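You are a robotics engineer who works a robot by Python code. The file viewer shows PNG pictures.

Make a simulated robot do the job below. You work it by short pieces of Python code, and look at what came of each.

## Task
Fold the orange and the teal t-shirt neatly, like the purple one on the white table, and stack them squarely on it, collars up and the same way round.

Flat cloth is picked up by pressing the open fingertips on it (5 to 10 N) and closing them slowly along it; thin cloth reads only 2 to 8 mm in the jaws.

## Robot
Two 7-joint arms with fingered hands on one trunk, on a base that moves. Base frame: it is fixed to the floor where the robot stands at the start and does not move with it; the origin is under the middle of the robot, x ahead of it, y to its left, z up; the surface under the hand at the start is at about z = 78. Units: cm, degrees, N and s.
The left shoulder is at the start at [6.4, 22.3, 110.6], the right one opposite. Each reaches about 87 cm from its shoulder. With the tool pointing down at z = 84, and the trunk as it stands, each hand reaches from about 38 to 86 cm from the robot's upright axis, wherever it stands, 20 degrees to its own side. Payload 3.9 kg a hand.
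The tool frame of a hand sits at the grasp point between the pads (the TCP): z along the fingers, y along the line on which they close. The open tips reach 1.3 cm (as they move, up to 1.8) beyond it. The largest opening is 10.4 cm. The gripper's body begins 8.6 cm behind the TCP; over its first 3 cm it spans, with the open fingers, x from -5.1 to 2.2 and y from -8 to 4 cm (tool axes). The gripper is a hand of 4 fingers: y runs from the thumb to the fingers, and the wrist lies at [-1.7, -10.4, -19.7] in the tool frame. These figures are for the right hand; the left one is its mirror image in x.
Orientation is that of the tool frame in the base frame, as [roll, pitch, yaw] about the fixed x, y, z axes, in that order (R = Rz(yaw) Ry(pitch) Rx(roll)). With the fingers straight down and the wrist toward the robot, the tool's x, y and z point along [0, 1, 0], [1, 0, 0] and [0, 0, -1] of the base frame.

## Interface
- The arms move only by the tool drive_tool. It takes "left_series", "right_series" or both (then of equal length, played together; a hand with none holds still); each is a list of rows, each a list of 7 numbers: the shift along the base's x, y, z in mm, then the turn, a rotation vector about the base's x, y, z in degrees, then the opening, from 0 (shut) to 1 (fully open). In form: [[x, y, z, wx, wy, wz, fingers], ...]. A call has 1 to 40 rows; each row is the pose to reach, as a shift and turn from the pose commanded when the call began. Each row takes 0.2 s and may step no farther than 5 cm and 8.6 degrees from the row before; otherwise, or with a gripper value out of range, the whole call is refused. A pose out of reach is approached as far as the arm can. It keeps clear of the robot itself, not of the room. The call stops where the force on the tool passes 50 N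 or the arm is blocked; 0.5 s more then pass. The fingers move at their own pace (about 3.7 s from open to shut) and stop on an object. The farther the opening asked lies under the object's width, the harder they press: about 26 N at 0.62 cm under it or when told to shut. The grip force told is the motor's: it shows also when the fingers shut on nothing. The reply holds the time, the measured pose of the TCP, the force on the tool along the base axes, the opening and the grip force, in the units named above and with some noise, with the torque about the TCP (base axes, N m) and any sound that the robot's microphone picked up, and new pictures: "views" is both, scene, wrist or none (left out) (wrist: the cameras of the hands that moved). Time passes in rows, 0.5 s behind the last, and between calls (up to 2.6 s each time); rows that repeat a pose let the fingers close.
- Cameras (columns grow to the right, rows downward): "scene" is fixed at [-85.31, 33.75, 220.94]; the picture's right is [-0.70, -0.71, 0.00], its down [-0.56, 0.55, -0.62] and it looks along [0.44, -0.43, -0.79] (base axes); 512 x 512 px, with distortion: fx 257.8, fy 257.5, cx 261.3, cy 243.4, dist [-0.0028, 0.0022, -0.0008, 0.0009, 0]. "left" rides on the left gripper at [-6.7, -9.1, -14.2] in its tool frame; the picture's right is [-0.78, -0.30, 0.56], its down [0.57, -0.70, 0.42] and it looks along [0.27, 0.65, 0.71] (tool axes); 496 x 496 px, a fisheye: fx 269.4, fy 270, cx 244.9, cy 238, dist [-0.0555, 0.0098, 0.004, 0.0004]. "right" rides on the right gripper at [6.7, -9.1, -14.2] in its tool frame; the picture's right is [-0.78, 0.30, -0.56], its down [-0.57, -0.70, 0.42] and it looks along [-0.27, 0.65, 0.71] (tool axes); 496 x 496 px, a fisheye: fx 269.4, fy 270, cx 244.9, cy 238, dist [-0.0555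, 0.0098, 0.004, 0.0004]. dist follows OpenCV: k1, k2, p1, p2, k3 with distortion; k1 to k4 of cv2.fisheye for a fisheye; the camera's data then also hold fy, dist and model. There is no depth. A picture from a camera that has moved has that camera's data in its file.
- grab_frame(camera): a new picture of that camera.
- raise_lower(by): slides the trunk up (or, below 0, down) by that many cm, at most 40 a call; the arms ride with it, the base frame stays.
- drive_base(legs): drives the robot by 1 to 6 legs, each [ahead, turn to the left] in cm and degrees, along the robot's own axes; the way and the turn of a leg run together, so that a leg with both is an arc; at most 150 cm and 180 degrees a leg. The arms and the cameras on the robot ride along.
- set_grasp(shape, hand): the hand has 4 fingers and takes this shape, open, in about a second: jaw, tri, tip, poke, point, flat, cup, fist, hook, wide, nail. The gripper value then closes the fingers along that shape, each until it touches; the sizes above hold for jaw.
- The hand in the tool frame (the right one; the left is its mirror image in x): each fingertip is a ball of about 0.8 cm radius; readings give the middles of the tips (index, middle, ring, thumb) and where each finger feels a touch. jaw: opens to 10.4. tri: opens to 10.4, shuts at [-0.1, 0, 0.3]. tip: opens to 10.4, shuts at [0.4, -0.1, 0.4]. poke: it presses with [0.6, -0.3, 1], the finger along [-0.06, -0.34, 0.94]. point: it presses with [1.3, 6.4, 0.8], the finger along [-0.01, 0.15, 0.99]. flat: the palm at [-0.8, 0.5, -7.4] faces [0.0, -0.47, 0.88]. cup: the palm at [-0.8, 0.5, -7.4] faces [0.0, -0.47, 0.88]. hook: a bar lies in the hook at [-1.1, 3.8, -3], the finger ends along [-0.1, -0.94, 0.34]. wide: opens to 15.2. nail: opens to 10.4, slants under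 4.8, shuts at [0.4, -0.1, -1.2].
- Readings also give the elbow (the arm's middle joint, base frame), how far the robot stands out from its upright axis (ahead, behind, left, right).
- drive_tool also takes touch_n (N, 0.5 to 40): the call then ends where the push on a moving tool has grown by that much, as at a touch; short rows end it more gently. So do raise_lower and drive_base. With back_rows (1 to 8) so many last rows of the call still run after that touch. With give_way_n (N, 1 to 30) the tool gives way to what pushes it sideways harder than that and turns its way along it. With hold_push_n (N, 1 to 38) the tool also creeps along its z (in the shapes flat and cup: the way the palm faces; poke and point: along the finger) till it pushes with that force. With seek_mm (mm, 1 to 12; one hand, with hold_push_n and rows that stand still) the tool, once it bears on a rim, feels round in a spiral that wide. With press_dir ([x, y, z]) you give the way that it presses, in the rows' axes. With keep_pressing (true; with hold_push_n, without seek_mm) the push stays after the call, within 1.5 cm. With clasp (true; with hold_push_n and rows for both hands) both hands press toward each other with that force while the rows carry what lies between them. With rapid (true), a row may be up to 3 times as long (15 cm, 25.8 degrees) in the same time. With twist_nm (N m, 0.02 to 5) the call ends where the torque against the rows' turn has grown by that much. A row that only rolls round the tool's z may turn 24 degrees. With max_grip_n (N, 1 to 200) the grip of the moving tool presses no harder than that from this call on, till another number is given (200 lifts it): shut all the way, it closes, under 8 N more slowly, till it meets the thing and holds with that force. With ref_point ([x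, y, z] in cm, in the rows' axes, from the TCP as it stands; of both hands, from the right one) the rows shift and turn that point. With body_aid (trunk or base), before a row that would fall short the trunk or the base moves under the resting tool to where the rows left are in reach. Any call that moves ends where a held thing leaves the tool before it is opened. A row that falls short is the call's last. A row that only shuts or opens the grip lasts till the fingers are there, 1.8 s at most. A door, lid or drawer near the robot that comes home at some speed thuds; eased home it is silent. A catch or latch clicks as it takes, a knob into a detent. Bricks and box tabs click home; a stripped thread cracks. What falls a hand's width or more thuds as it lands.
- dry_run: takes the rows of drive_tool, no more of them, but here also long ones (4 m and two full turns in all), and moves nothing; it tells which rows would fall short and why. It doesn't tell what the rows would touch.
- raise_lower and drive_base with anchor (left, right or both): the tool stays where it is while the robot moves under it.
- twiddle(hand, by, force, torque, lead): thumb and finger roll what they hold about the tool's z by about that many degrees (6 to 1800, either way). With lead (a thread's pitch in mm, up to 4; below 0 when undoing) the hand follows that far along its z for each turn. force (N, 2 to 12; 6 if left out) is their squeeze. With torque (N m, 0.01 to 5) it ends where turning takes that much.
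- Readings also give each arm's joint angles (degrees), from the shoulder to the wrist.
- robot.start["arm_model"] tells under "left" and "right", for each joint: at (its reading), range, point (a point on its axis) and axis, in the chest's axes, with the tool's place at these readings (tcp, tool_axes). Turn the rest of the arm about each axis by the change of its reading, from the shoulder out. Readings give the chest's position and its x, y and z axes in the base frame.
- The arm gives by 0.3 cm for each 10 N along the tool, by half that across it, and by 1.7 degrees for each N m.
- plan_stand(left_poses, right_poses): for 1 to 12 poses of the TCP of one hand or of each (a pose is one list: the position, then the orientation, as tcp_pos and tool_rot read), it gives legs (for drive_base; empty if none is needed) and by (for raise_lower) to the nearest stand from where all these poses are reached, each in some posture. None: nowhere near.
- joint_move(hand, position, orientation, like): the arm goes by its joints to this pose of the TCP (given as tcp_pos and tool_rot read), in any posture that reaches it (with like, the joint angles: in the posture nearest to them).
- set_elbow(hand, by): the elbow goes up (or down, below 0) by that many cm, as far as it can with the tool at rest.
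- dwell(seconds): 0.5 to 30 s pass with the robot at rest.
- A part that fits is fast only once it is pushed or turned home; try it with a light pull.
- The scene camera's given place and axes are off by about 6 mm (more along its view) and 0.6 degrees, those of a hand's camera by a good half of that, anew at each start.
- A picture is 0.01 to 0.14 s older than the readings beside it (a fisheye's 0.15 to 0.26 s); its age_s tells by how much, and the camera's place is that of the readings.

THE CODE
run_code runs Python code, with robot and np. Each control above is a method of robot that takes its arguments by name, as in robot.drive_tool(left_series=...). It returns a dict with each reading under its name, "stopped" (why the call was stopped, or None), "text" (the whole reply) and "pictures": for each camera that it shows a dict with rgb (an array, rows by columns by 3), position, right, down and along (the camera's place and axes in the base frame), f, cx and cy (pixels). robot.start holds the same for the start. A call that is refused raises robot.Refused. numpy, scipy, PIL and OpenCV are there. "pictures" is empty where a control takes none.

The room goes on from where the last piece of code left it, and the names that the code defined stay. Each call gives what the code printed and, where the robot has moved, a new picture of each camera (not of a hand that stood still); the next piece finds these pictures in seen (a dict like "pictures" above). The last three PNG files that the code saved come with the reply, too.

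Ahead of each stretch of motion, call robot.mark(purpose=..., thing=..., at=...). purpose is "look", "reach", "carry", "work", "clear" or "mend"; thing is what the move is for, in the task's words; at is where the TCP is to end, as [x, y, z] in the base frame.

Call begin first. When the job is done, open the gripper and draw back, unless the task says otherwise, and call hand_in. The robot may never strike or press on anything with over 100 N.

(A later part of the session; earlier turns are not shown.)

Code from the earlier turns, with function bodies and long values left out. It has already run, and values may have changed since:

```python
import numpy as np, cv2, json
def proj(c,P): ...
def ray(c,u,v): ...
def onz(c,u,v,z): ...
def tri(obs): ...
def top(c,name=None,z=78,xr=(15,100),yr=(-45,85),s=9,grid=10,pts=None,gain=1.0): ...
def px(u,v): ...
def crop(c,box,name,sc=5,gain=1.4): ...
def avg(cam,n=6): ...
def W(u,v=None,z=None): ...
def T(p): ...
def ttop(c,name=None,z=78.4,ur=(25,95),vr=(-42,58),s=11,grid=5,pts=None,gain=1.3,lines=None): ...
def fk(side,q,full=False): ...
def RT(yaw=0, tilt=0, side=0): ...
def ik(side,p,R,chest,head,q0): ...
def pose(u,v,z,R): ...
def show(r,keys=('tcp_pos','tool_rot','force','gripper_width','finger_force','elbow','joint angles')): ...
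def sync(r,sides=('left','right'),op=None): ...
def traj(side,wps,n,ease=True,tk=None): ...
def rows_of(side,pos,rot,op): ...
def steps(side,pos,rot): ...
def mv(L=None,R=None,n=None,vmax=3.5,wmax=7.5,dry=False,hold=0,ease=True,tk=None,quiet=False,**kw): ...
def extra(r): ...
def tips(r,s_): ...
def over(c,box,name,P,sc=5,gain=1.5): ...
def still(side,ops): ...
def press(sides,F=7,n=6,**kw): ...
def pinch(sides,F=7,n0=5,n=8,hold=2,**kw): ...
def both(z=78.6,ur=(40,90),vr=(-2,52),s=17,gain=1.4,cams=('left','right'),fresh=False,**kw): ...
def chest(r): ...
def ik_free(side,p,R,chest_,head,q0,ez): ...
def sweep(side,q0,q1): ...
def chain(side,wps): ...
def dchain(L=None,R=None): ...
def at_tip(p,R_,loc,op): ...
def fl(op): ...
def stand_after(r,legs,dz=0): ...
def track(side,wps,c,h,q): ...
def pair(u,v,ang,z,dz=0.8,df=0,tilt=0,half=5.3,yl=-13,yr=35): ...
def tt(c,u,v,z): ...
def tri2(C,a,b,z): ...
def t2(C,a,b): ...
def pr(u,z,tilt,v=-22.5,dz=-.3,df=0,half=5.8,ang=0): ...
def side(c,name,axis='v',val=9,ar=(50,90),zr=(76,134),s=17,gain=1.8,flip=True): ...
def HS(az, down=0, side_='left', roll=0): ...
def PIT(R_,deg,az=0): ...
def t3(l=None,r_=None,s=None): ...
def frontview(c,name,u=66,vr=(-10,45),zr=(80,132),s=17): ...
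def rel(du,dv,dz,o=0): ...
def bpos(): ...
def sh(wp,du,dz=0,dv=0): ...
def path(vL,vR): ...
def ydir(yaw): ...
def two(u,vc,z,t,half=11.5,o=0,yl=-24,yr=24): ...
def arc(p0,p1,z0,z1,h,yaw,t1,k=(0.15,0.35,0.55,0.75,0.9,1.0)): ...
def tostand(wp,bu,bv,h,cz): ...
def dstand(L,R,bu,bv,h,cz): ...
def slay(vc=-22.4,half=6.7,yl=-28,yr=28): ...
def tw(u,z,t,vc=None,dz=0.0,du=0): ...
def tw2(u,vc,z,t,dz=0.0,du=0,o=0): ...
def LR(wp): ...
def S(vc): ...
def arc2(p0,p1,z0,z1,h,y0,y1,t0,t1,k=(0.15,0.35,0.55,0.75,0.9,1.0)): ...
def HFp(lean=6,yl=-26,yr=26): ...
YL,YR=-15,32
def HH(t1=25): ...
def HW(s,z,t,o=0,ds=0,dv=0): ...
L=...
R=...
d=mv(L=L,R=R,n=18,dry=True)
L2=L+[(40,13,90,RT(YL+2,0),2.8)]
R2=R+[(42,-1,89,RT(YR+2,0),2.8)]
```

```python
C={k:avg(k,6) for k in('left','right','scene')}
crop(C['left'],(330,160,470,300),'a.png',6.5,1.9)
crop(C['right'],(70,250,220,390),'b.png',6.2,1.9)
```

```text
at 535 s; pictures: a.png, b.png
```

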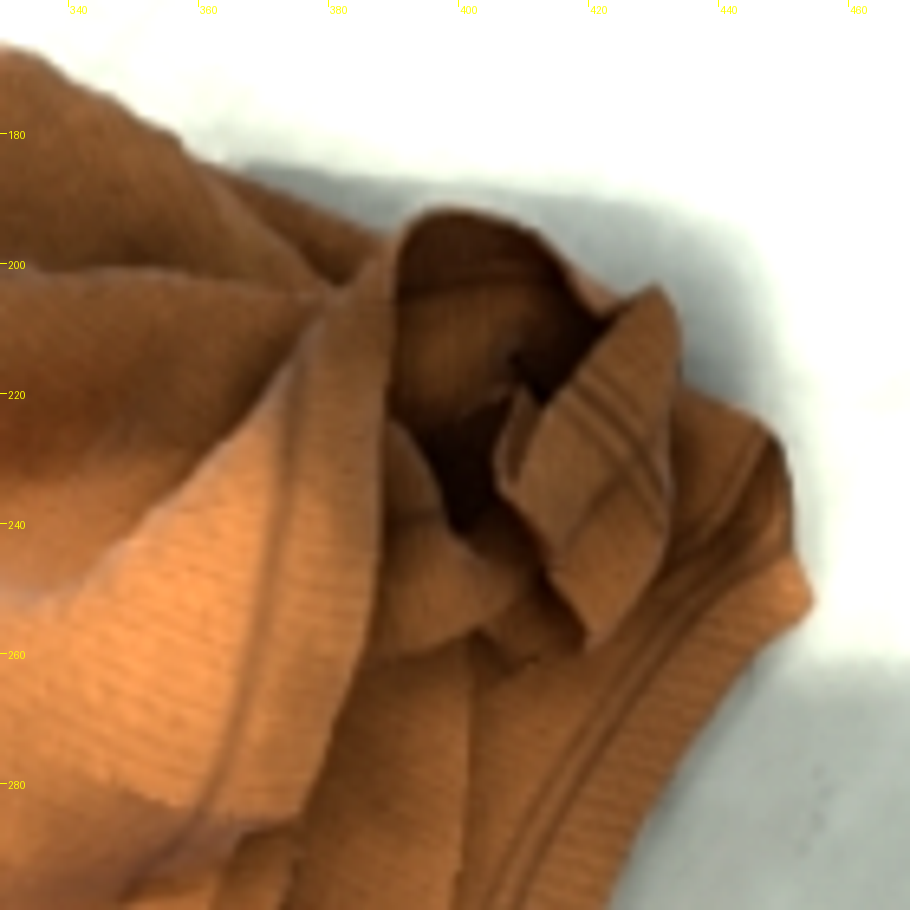

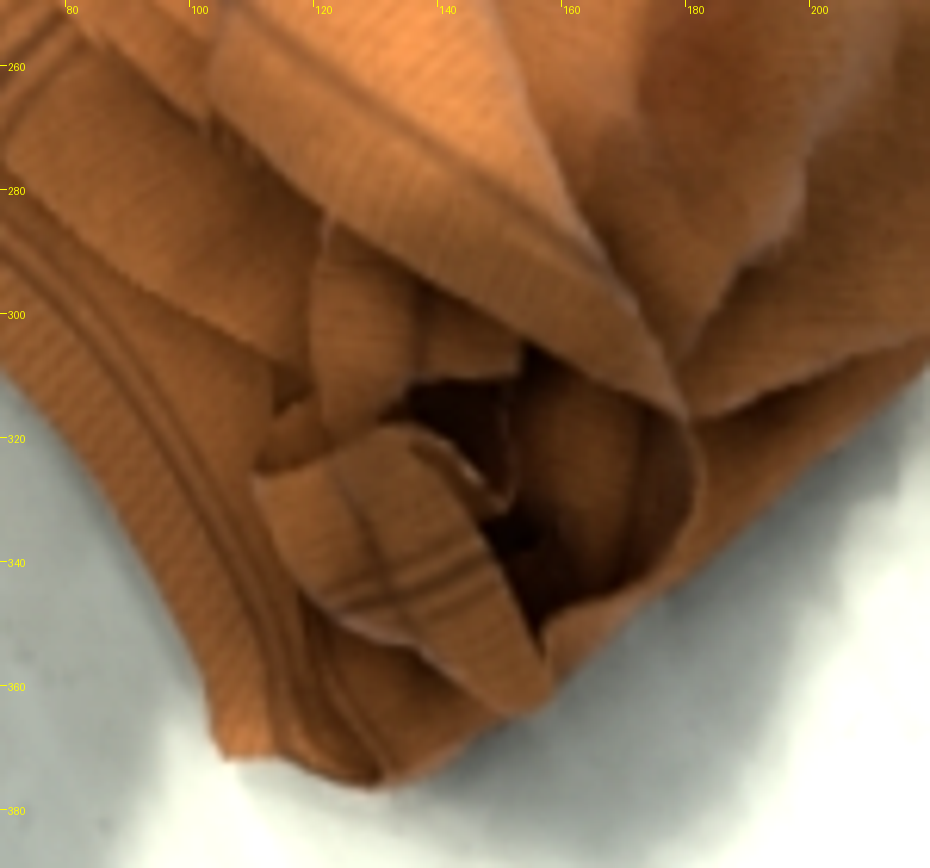

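```python
def epi(a,rng):
    # best match along epipolar among candidate polyline pts
    best=[]
    for b in rng:
        P,e=tri([(C['left'],*a),(C['right'],*b)]);best.append((np.abs(e).max(),b,np.round(T(P),1)))
    best.sort(key=lambda x:x[0]);return best[0]
def poly(pts,n=8):
    pts=np.array(pts,float);return [tuple(np.round(pts[i]+(pts[i+1]-pts[i])*t,1)) for i in range(len(pts)-1) for t in np.linspace(0,1,n,endpoint=False)]
hemR=poly([(104,268),(122,284),(140,297),(160,309),(176,316),(182,325),(180,335),(173,343),(158,349)])
for a in [(376,284),(386,258),(389,230),(390,205),(397,192),(408,194),(418,203)]:
    print(a,epi(a,hemR))
for k,(a,b) in {'flap tip':((431,204),(157,362)),'seam':((422,223),(140,343)),'flap near':((421,259),(110,326)),'collar tipR':((455,252),(105,371)),'shoulder R':((448,226),(131,375)),'collar tipL':((414,349),(39,287)),'shoulderL':((378,366),(38,245)),'fold L':((243,262),(175,166)),'fold R':((328,168),(247,287)),'ridge':((278,258),(148,220))}.items(): print(k,t2(C,a,b))
crop(C['left'],(230,150,470,380),'a.png',3.9,1.7)
crop(C['right'],(25,155,265,385),'b.png',3.9,1.7)
```

```text
(376, 284) (np.float64(0.1), (np.float64(119.8), np.float64(282.0)), array([42. ,  6.3, 76.5]))
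(386, 258) (np.float64(0.2), (np.float64(133.2), np.float64(292.1)), array([41.9,  4.2, 80.1]))
(389, 230) (np.float64(0.1), (np.float64(179.1), np.float64(336.0)), array([48.8, -2.1, 67.7]))
(390, 205) (np.float64(1.8), (np.float64(176.0), np.float64(316.0)), array([43.8,  0.6, 82.7]))
(397, 192) (np.float64(2.2), (np.float64(176.8), np.float64(317.1)), array([42.6,  0.5, 85.7]))
(408, 194) (np.float64(0.2), (np.float64(166.0), np.float64(311.6)), array([41. ,  1.1, 87.7]))
(418, 203) (np.float64(0.1), (np.float64(137.8), np.float64(295.4)), array([39.1,  2.4, 90. ]))
flap tip (array([40.5, -2. , 82.6]), np.float64(3.0))
seam (array([40.1, -0. , 82.3]), np.float64(3.7))
flap near (array([38.6,  2.3, 80.8]), np.float64(2.6))
collar tipR (array([36.5, -1. , 79.4]), np.float64(2.9))
shoulder R (array([38.3, -2.2, 80.6]), np.float64(3.3))
collar tipL (array([33.7,  8.2, 78.3]), np.float64(2.3))
shoulderL (array([34.8, 11.5, 80. ]), np.float64(2.9))
fold L (array([50.1, 14.1, 84.4]), np.float64(4.1))
fold R (array([54.2, -0.1, 80.4]), np.float64(2.8))
ridge (array([46.5, 10.4, 83.7]), np.float64(20.5))
at 535 s; pictures: a.png, b.png
```

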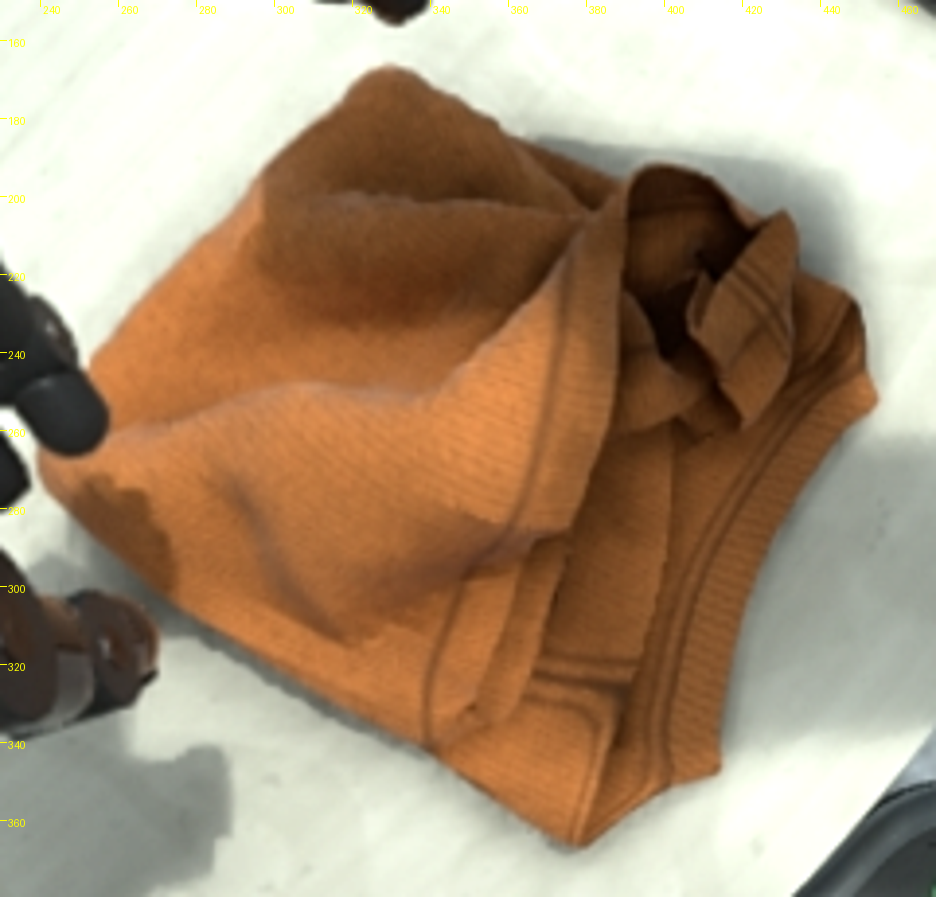

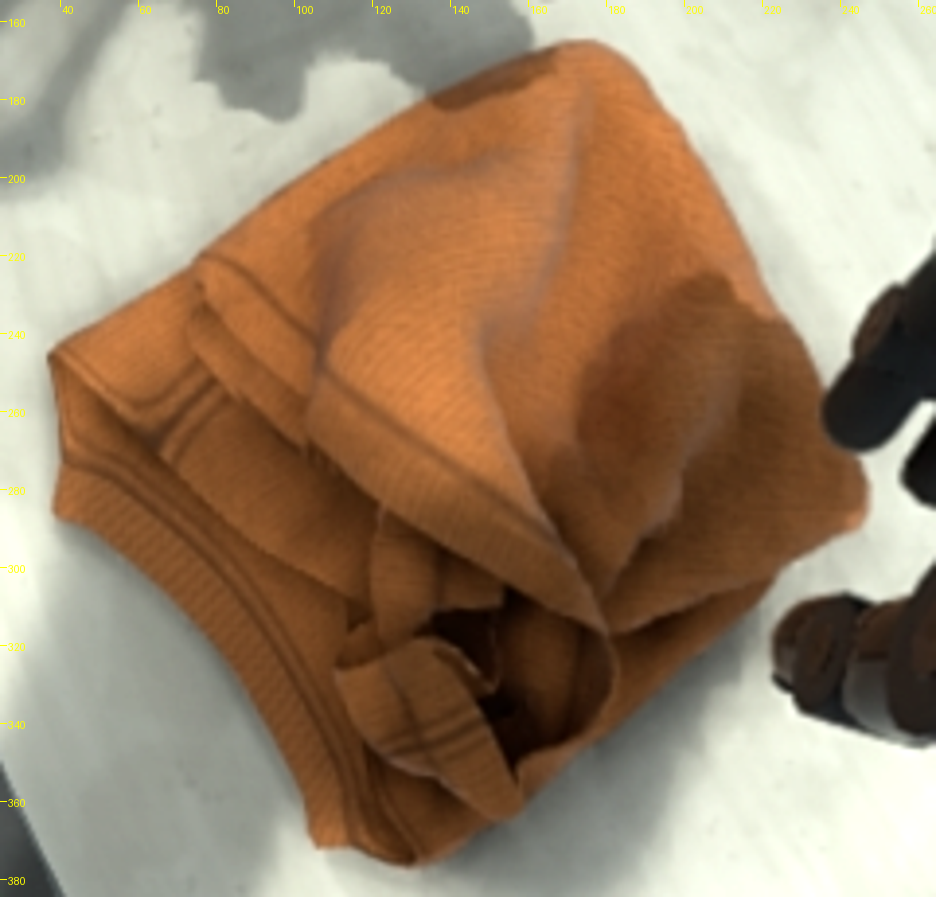

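```python
YL,YR=0,45
pL=np.array([40.2,10.2]);pR=np.array([43.5,0.8])
L=[(pL[0],pL[1],84.3,RT(YL,0),2.3)];R=[(pR[0],pR[1],86,RT(YR,0),2.8)]
Lf=L+[(pL[0],pL[1],80,RT(YL,0),2.3),(38,9.8,84,RT(YL,5),0),(35.6,9.3,82,RT(YL,5),0),(34,9.2,81.5,RT(YL,0),2.8),(34,9.2,85,RT(YL,0),2.8)]
Rf=R+[(pR[0],pR[1],81,RT(YR,0),2.3),(41,0,85,RT(YR,5),0),(38.2,-0.8,82,RT(YR,5),0),(36.5,-1,81,RT(YR,0),2.8),(36.5,-1,85,RT(YR,0),2.8)]
if dchain(Lf,Rf):
    robot.mark(purpose="mend",thing="hem of the orange t-shirt",at=list(W(pL[0],pL[1],80)))
    r=mv(L=L,R=R,vmax=2)
    tp=[T(p) for s_ in('left','right') for p in tips(r,s_)]
    print(np.round(tp,1))
    C={k:avg(k,4) for k in('left','right')}
    ttop(C['left'],'a.png',z=80.3,ur=(30,52),vr=(-8,20),s=32,gain=1.7,pts=tp)
    ttop(C['right'],'b.png',z=82.5,ur=(30,52),vr=(-8,20),s=32,gain=1.7,pts=tp)
```

```text
['every row is in reach']
t 536.5 stopped: None base [-4.27, 11.67, 13.7] chest [-4.24, 11.86, 115.95]
left T [40.22 10.14 84.35] rot [179.7, -0.1, 104.8] F [-0.2, -0.1, 0.1] w 2.41 ff 0.0 elb [15. 39. 89.] q [14.0, 15.3, -59.7, 123.8, -14.7, -100.7, 62.0]
right T [43.43  0.82 85.97] rot [-179.9, 0.3, 149.8] F [0.4, 0.1, 0.7] w 2.78 ff 0.0 elb [  9. -18.  88.] q [0.7, 17.7, -20.2, 134.2, 28.0, -90.3, -9.6]
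[[42.2  9.3 83.9]
 [42.1 11.3 84. ]
 [42.2 13.3 84.4]
 [38.2 10.2 84. ]
 [44.4  3.1 85.6]
 [45.7  1.6 85.5]
 [47.1  0.2 86. ]
 [41.9 -0.7 85.7]]
at 538 s; pictures: scene, right, left, a.png, b.png
```

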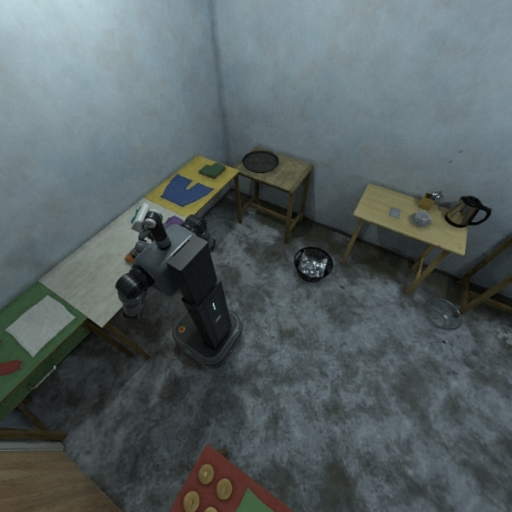

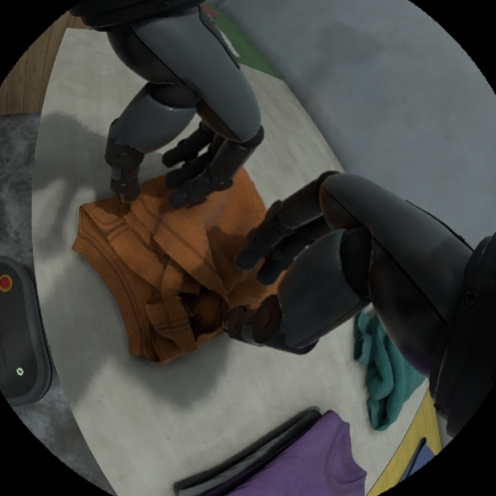

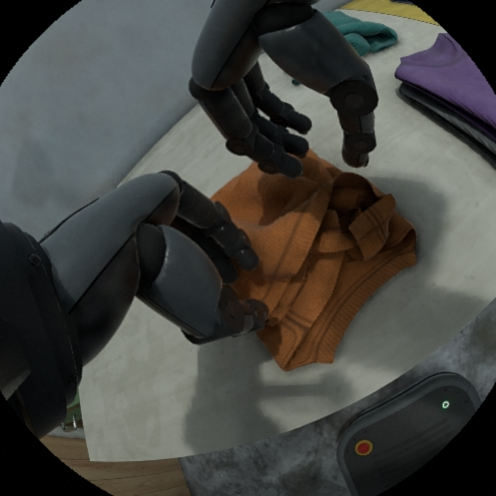

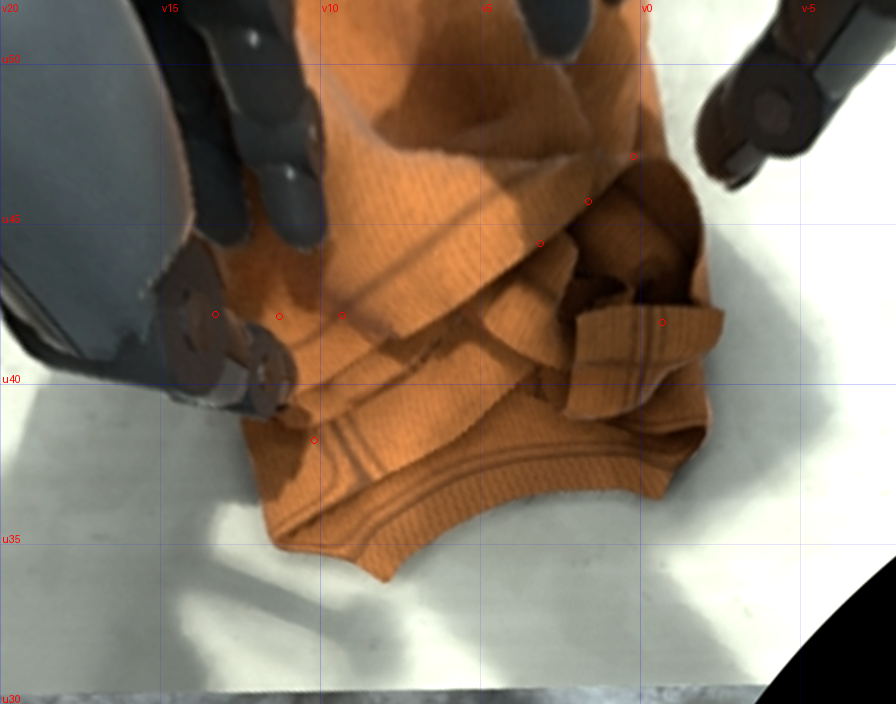

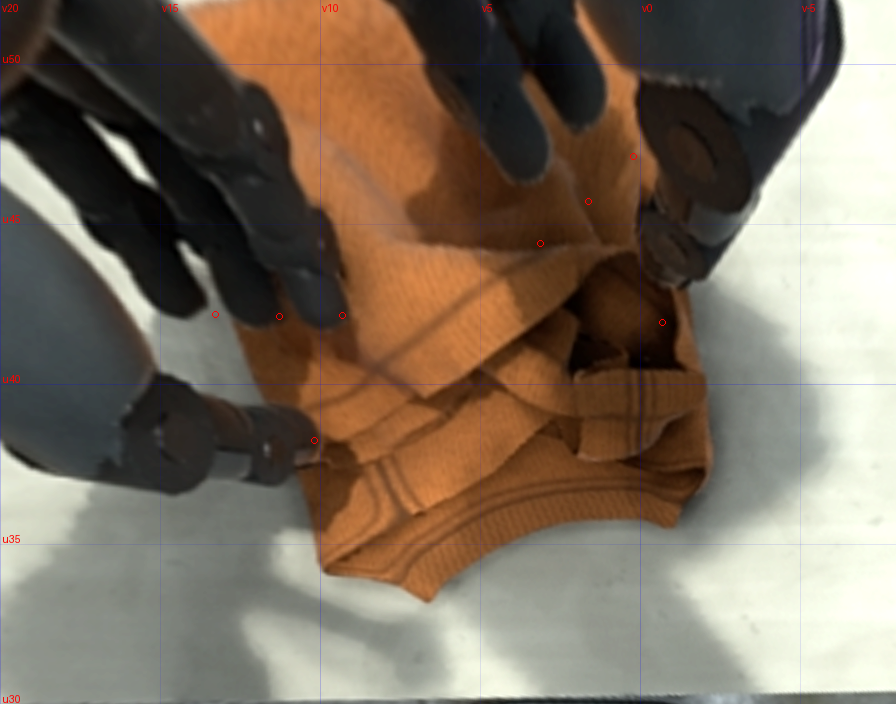

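```python
pL=np.array([40.0,10.2]);pR=np.array([43.1,1.2])
r=mv(L=[(pL[0],pL[1],80.7,RT(YL,0),2.3)],R=[(pR[0],pR[1],81.0,RT(YR,0),2.8)],vmax=1.2,quiet=True)
print(r['left_force'] if 'left_force' in r else '', r.get('right_force'))
r=mv(R=[(pR[0],pR[1],80.9,RT(YR,0),0)],n=6,hold=1,ease=False,quiet=True)
r=pinch(['left'],F=5,n0=4,n=6)
show(r)
r=mv(L=[(39.3,10.1,83.2,RT(YL,0),0)],R=[(41.8,0.6,84,RT(YR,0),0)],vmax=1.0)
C={k:avg(k,4) for k in('left','right')}
crop(C['left'],(200,130,450,390),'a.png',3.5,1.7)
crop(C['right'],(50,140,310,400),'b.png',3.5,1.7)
```

```text
[-0.2, 0.1, 1.4] [0.3, 0.3, 1.1]
t 546.5 stopped: None base [-4.27, 11.67, 13.7] chest [-4.27, 11.87, 115.95]
left T [40.1  10.14 80.33] rot [179.5, 0.1, 104.7] F [0.8, -0.1, 6.3] w 0.32 ff 25.8 elb [14. 40. 88.] q [11.1, 17.4, -61.4, 120.0, -16.6, -93.8, 64.5]
right T [43.07  1.21 80.91] rot [-179.9, 0.2, 149.8] F [0.4, 0.4, 1.1] w 0.46 ff 26.3 elb [  6. -18.  88.] q [-4.1, 18.2, -23.1, 129.9, 25.2, -81.7, -12.4]
t 548.2 stopped: None base [-4.27, 11.67, 13.7] chest [-4.23, 11.9, 115.91]
left T [39.21 10.14 82.97] rot [-179.6, -0.1, 105.1] F [-0.1, -0.3, 0.3] w 0.2 ff 26.1 elb [14. 40. 88.] q [11.8, 15.5, -60.9, 123.3, -16.3, -99.7, 62.7]
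right T [41.8   0.68 83.98] rot [-179.9, 0.2, 149.8] F [0.3, 0.3, 0.7] w 0.46 ff 26.3 elb [  6. -18.  88.] q [-4.2, 18.2, -21.5, 135.4, 26.2, -87.2, -11.1]
at 548 s; pictures: scene, right, left, a.png, b.png
```

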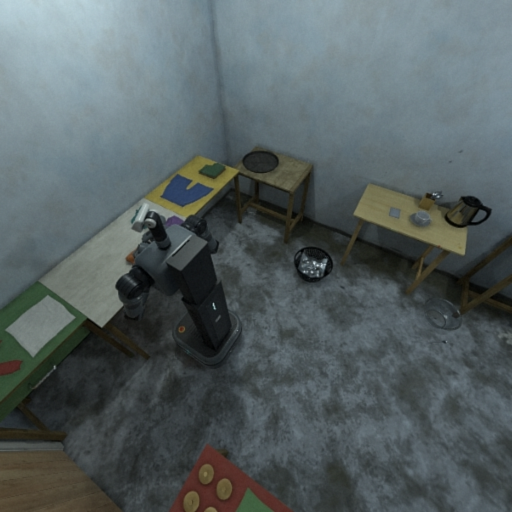

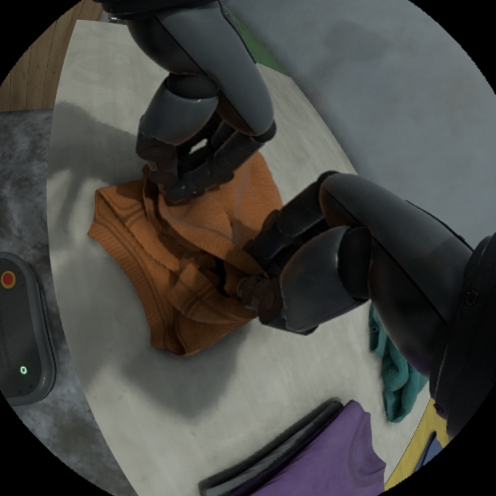

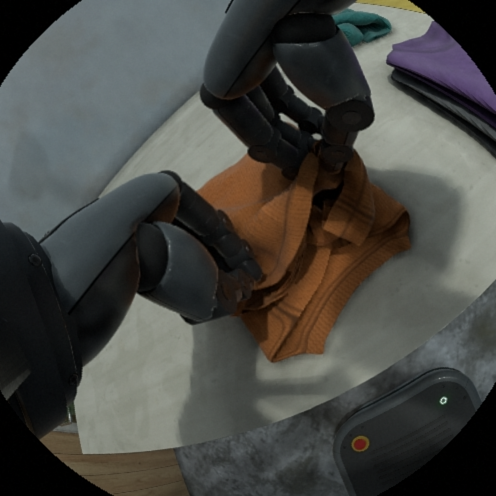

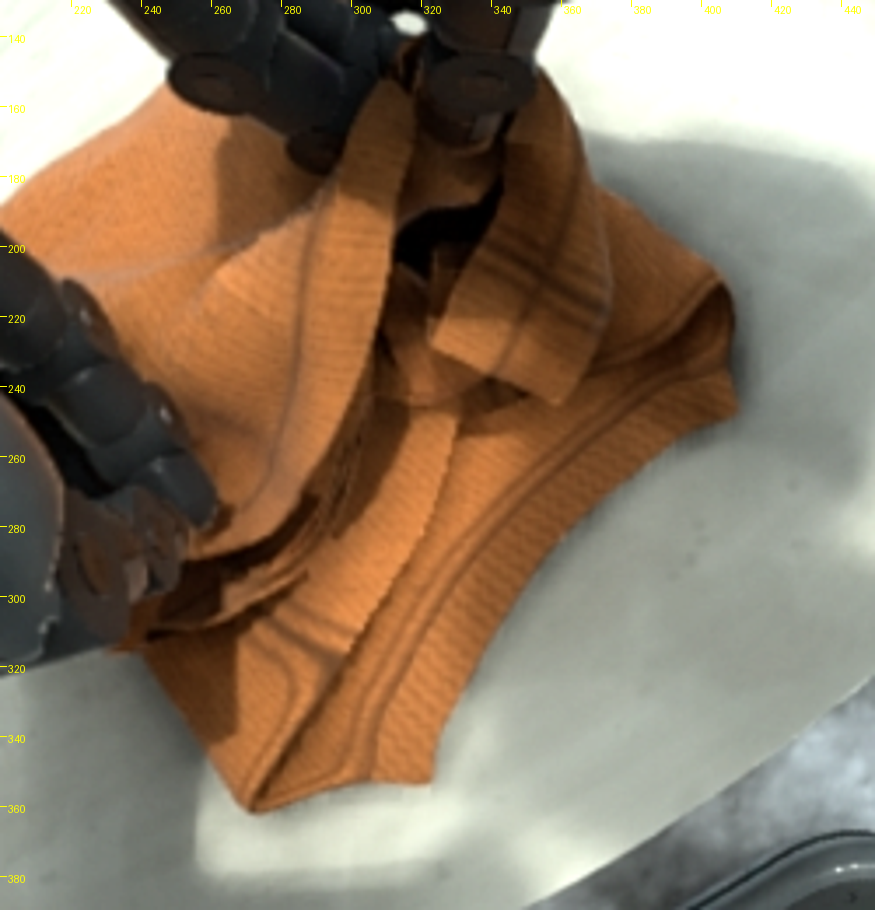

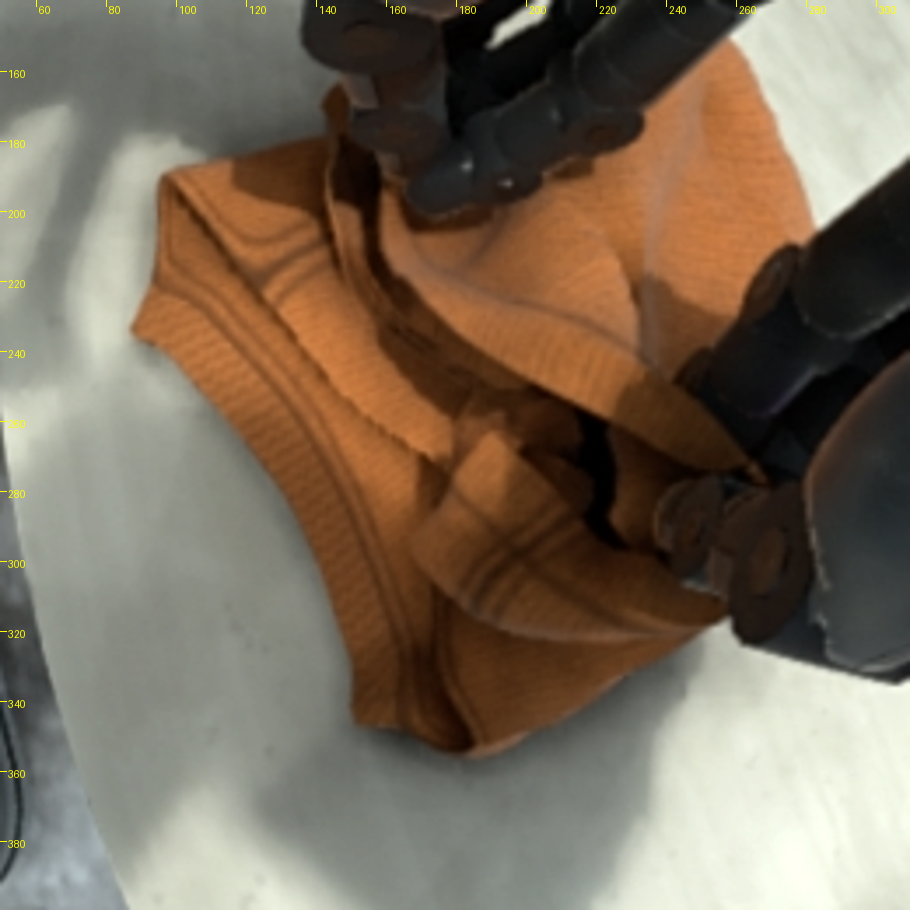

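```python
r=mv(L=[(38.6,10.2,85,RT(YL,0),0),(37.4,10.0,85.3,RT(YL,3),0)],R=[(41.6,0.8,86.5,RT(YR,0),0),(40.4,0.4,87,RT(YR,3),0)],vmax=0.9)
C={k:avg(k,4) for k in('left','right')}
crop(C['left'],(200,130,450,390),'a.png',3.5,1.7)
crop(C['right'],(50,140,310,400),'b.png',3.5,1.7)
ttop(C['right'],'c.png',z=80,ur=(28,60),vr=(-10,22),s=24,gain=1.6)
```

```text
t 550.2 stopped: None base [-4.27, 11.67, 13.7] chest [-4.24, 11.86, 115.91]
left T [37.29 10.09 85.06] rot [177.2, -0.3, 105.1] F [0.0, 0.0, 0.3] w 0.2 ff 26.5 elb [14. 40. 88.] q [11.1, 16.0, -64.5, 127.5, -21.4, -102.4, 63.5]
right T [40.37  0.43 87.  ] rot [177.3, 0.2, 149.8] F [0.3, 0.3, 0.4] w 0.46 ff 26.3 elb [  5. -18.  88.] q [-6.0, 18.4, -19.7, 141.7, 27.6, -89.0, -10.5]
at 550 s; pictures: scene, right, left, a.png, b.png, c.png
```

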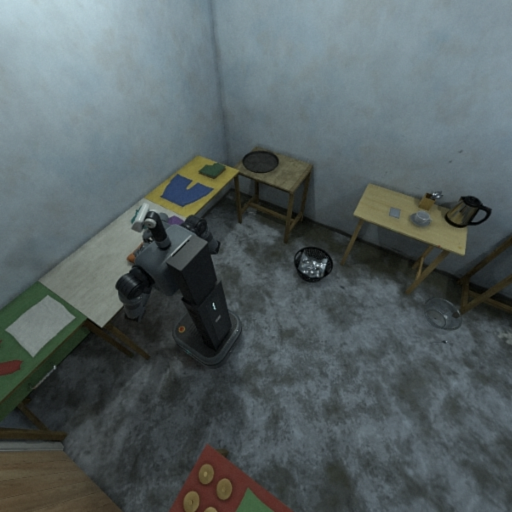

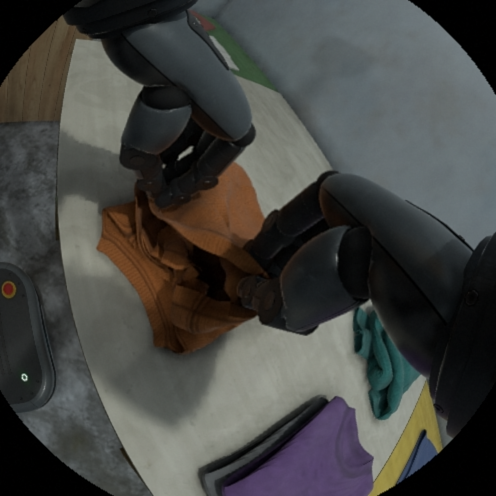

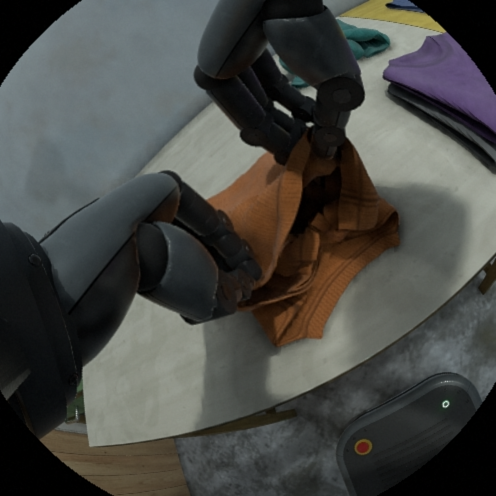

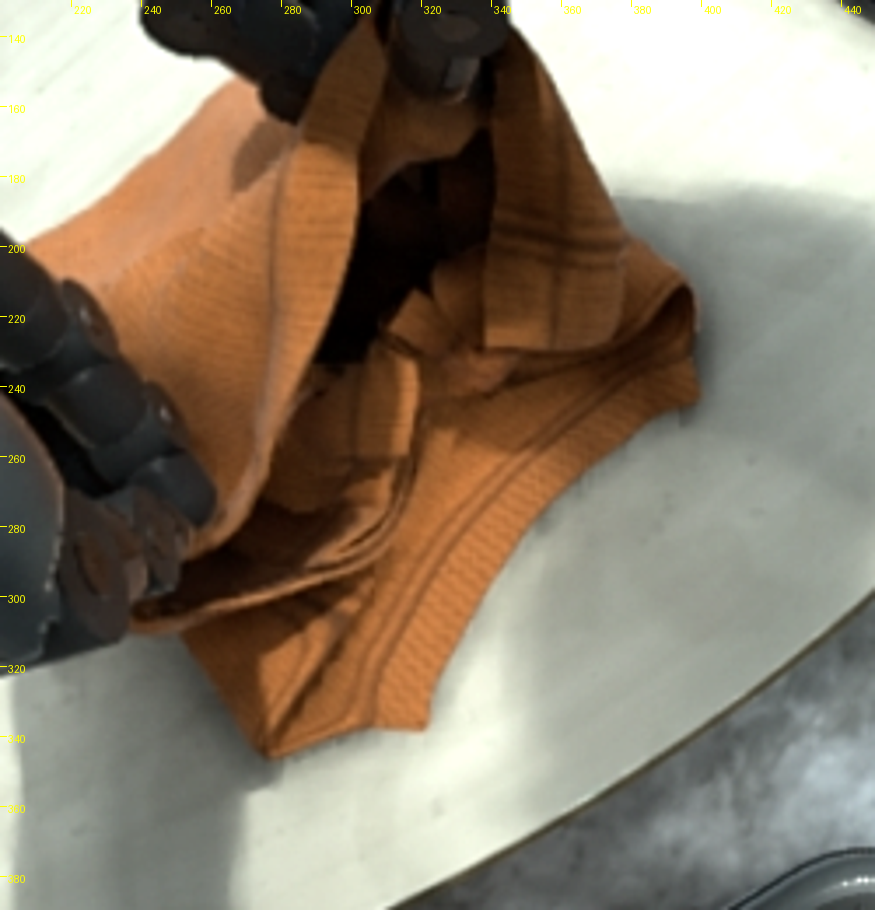

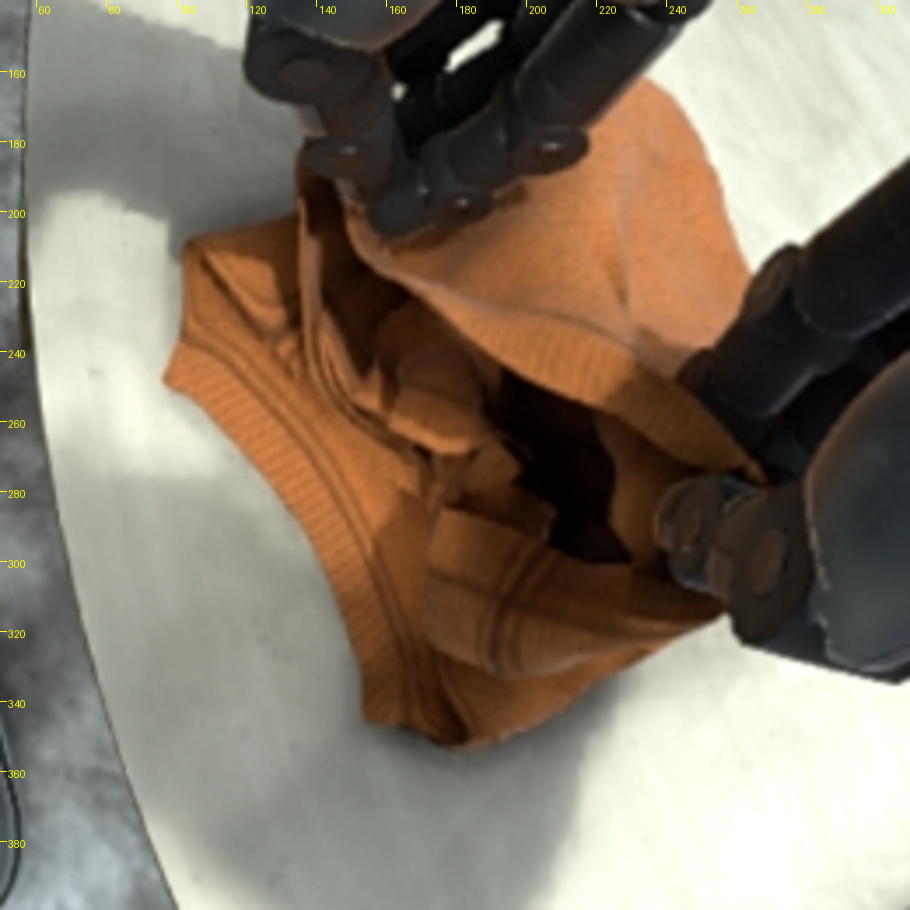

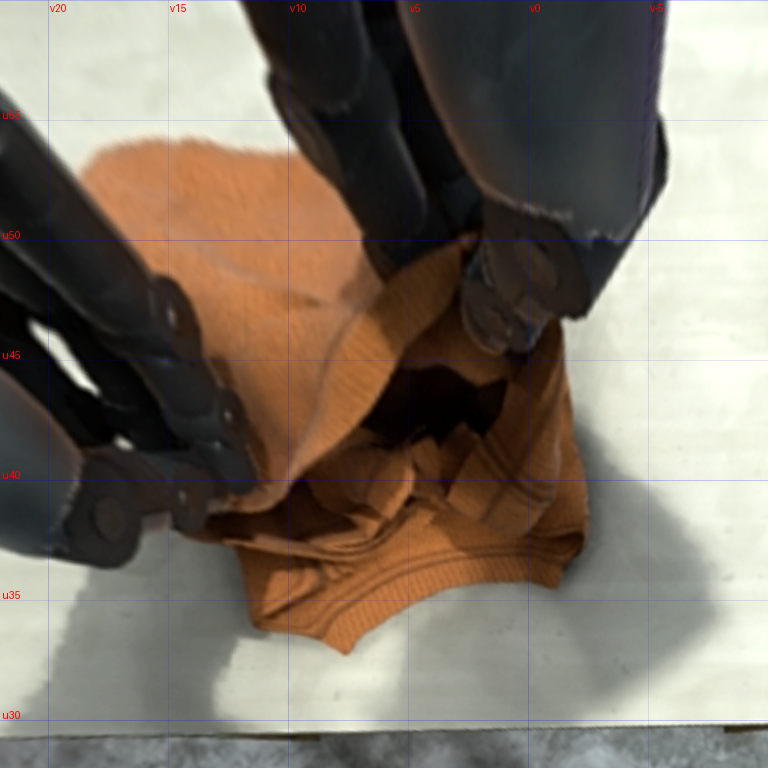

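```python
r=mv(L=[(36.2,9.8,84.5,RT(YL,3),0),(35.5,9.6,82.6,RT(YL,3),0)],R=[(38.4,-0.1,85.6,RT(YR,3),0),(37.5,-0.9,82.8,RT(YR,3),0)],vmax=0.9)
C={k:avg(k,4) for k in('left','right')}
crop(C['left'],(200,130,450,390),'a.png',3.5,1.7)
crop(C['right'],(50,140,310,400),'b.png',3.5,1.7)
ttop(C['right'],'c.png',z=80,ur=(28,60),vr=(-10,22),s=24,gain=1.6)
```

```text
t 552.4 stopped: None base [-4.27, 11.67, 13.7] chest [-4.23, 11.86, 115.97]
left T [35.39  9.62 82.32] rot [177.2, -0.3, 105.1] F [0.0, 0.0, 0.3] w 0.2 ff 25.6 elb [12. 41. 88.] q [8.7, 18.0, -68.6, 126.0, -24.1, -99.4, 67.5]
right T [37.45 -0.91 82.79] rot [177.3, 0.2, 149.9] F [0.5, 0.6, 0.9] w 0.46 ff 25.4 elb [ -1. -18.  89.] q [-16.9, 18.5, -20.1, 142.5, 25.5, -81.7, -16.9]
at 553 s; pictures: scene, right, left, a.png, b.png, c.png
```

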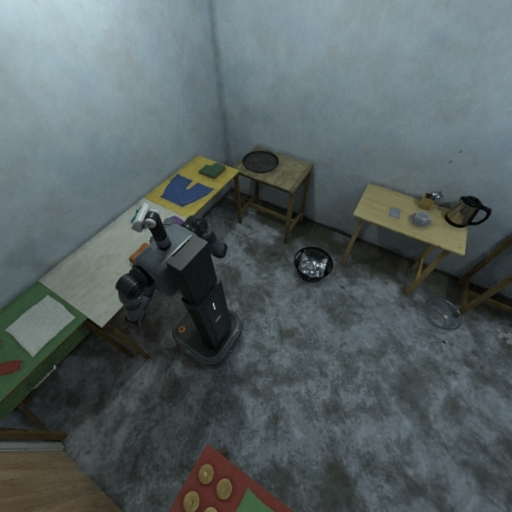

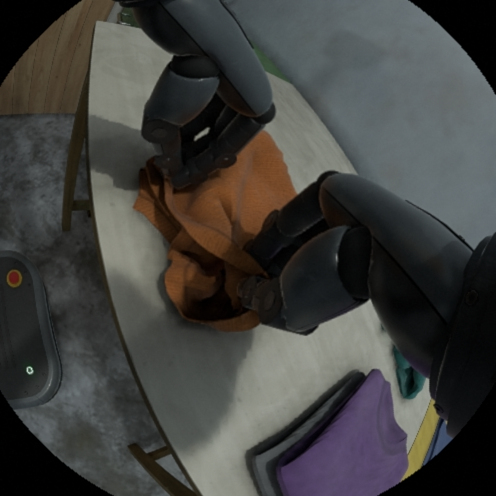

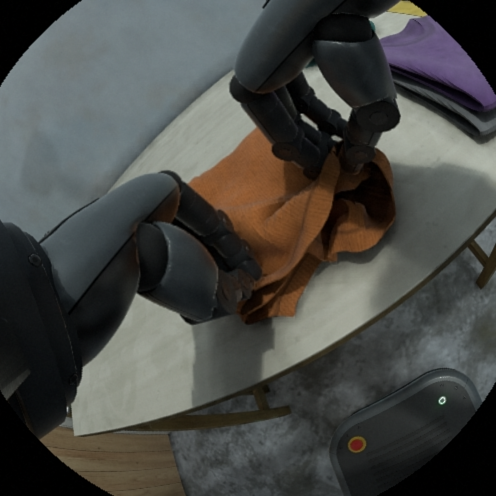

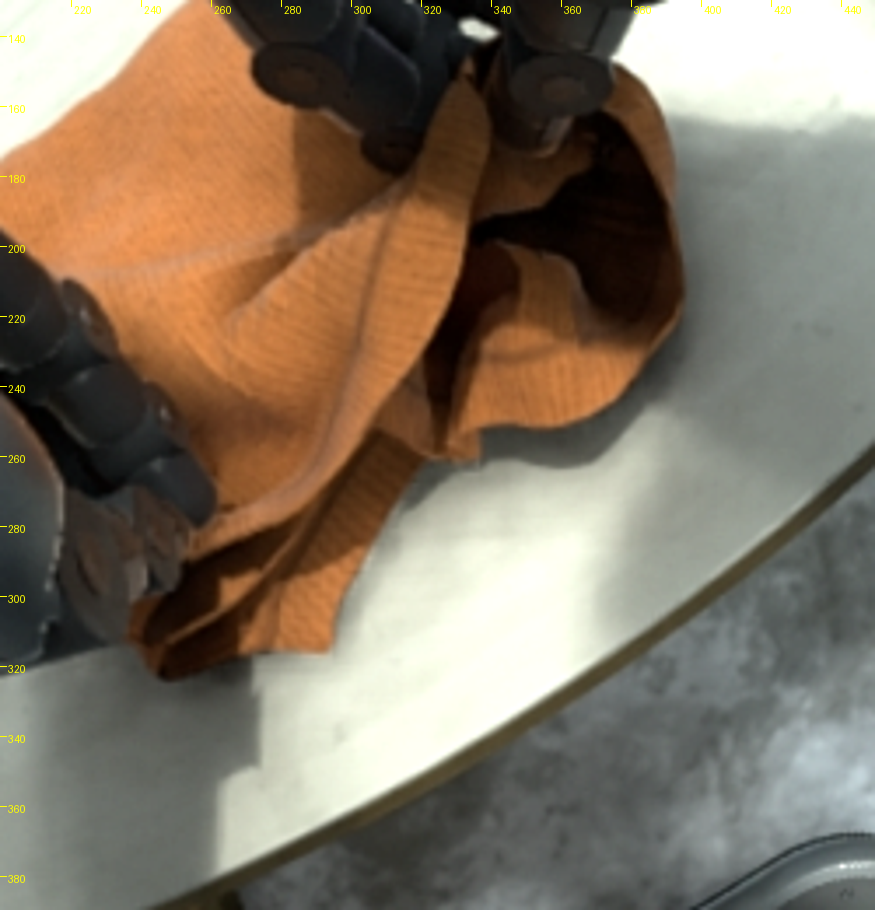

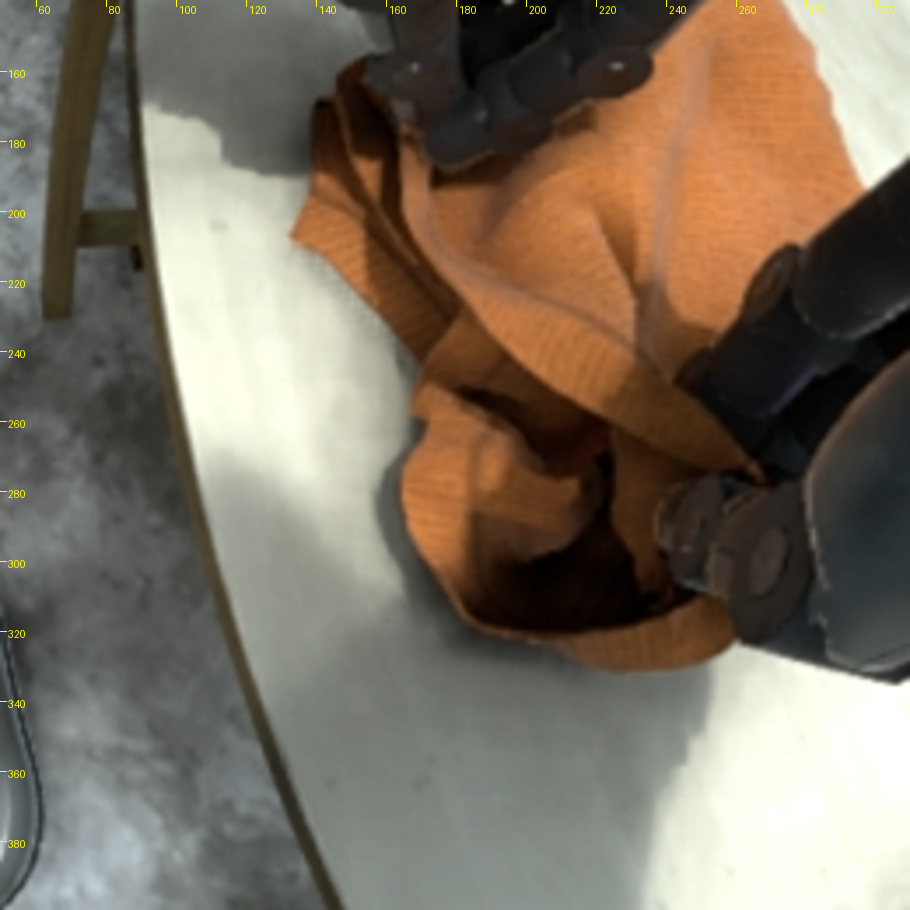

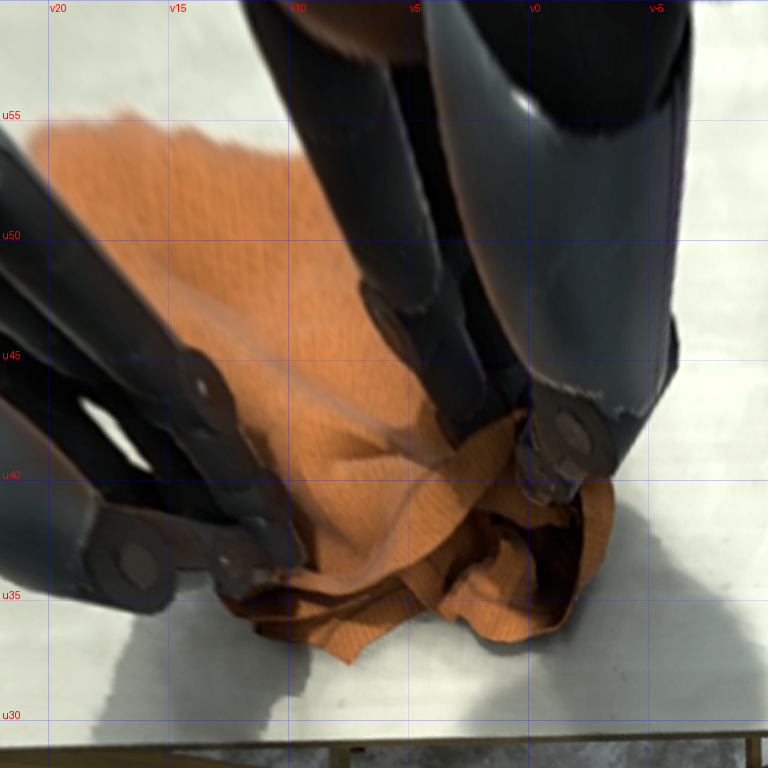

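```python
L=[(35.2,9.6,81.7,RT(YL,0),0.8),(34.0,9.5,81.7,RT(YL,-3),2.6),(33.8,9.6,84.5,RT(YL,-3),2.6)]
R=[(37.2,-1.0,82.0,RT(YR,0),0.8),(35.3,-1.8,81.7,RT(YR,-5),2.6),(35.2,-1.8,85,RT(YR,-5),2.6)]
L2=[(36,11,88,RT(YL-4,0),2.9),(46,13.5,89.5,RT(YL-12,0),2.9)];R2=[(38,-1,88,RT(YR-4,0),2.9),(48,1.5,89,RT(YR-12,0),2.9)]
if dchain(L+L2,R+R2):
    robot.mark(purpose="clear",thing="hem of the orange t-shirt",at=list(W(33.8,9.6,84.5)))
    r=mv(L=L[:2],R=R[:2],n=7,hold=1,quiet=True)
    robot.mark(purpose="reach",thing="fold of the orange t-shirt",at=list(W(50,13.5,80)))
    r=mv(L=L[2:]+L2,R=R[2:]+R2,vmax=2.2)
    C=both(z=80,ur=(28,62),vr=(-12,24),s=23)
```

```text
['every row is in reach']
left resync, off by 13.4
right resync, off by 13.62
t 557.1 stopped: None base [-4.27, 11.67, 13.7] chest [-4.24, 11.92, 115.92]
left T [33.88  9.78 85.16] rot [-177.3, -0.3, 104.1] F [-0.2, 0.0, 0.1] w 2.61 ff 0.1 elb [13. 39. 88.] q [9.4, 14.2, -66.1, 130.3, -19.1, -107.8, 62.5]
right T [35.28 -1.73 85.34] rot [-175.4, -0.1, 149.3] F [0.1, 0.3, 0.4] w 2.7 ff 0.0 elb [ 1. -5. 88.] q [-15.9, -7.5, -19.1, 143.7, 7.4, -104.4, -32.4]
at 557 s; pictures: scene, right, left, a.png, b.png
```

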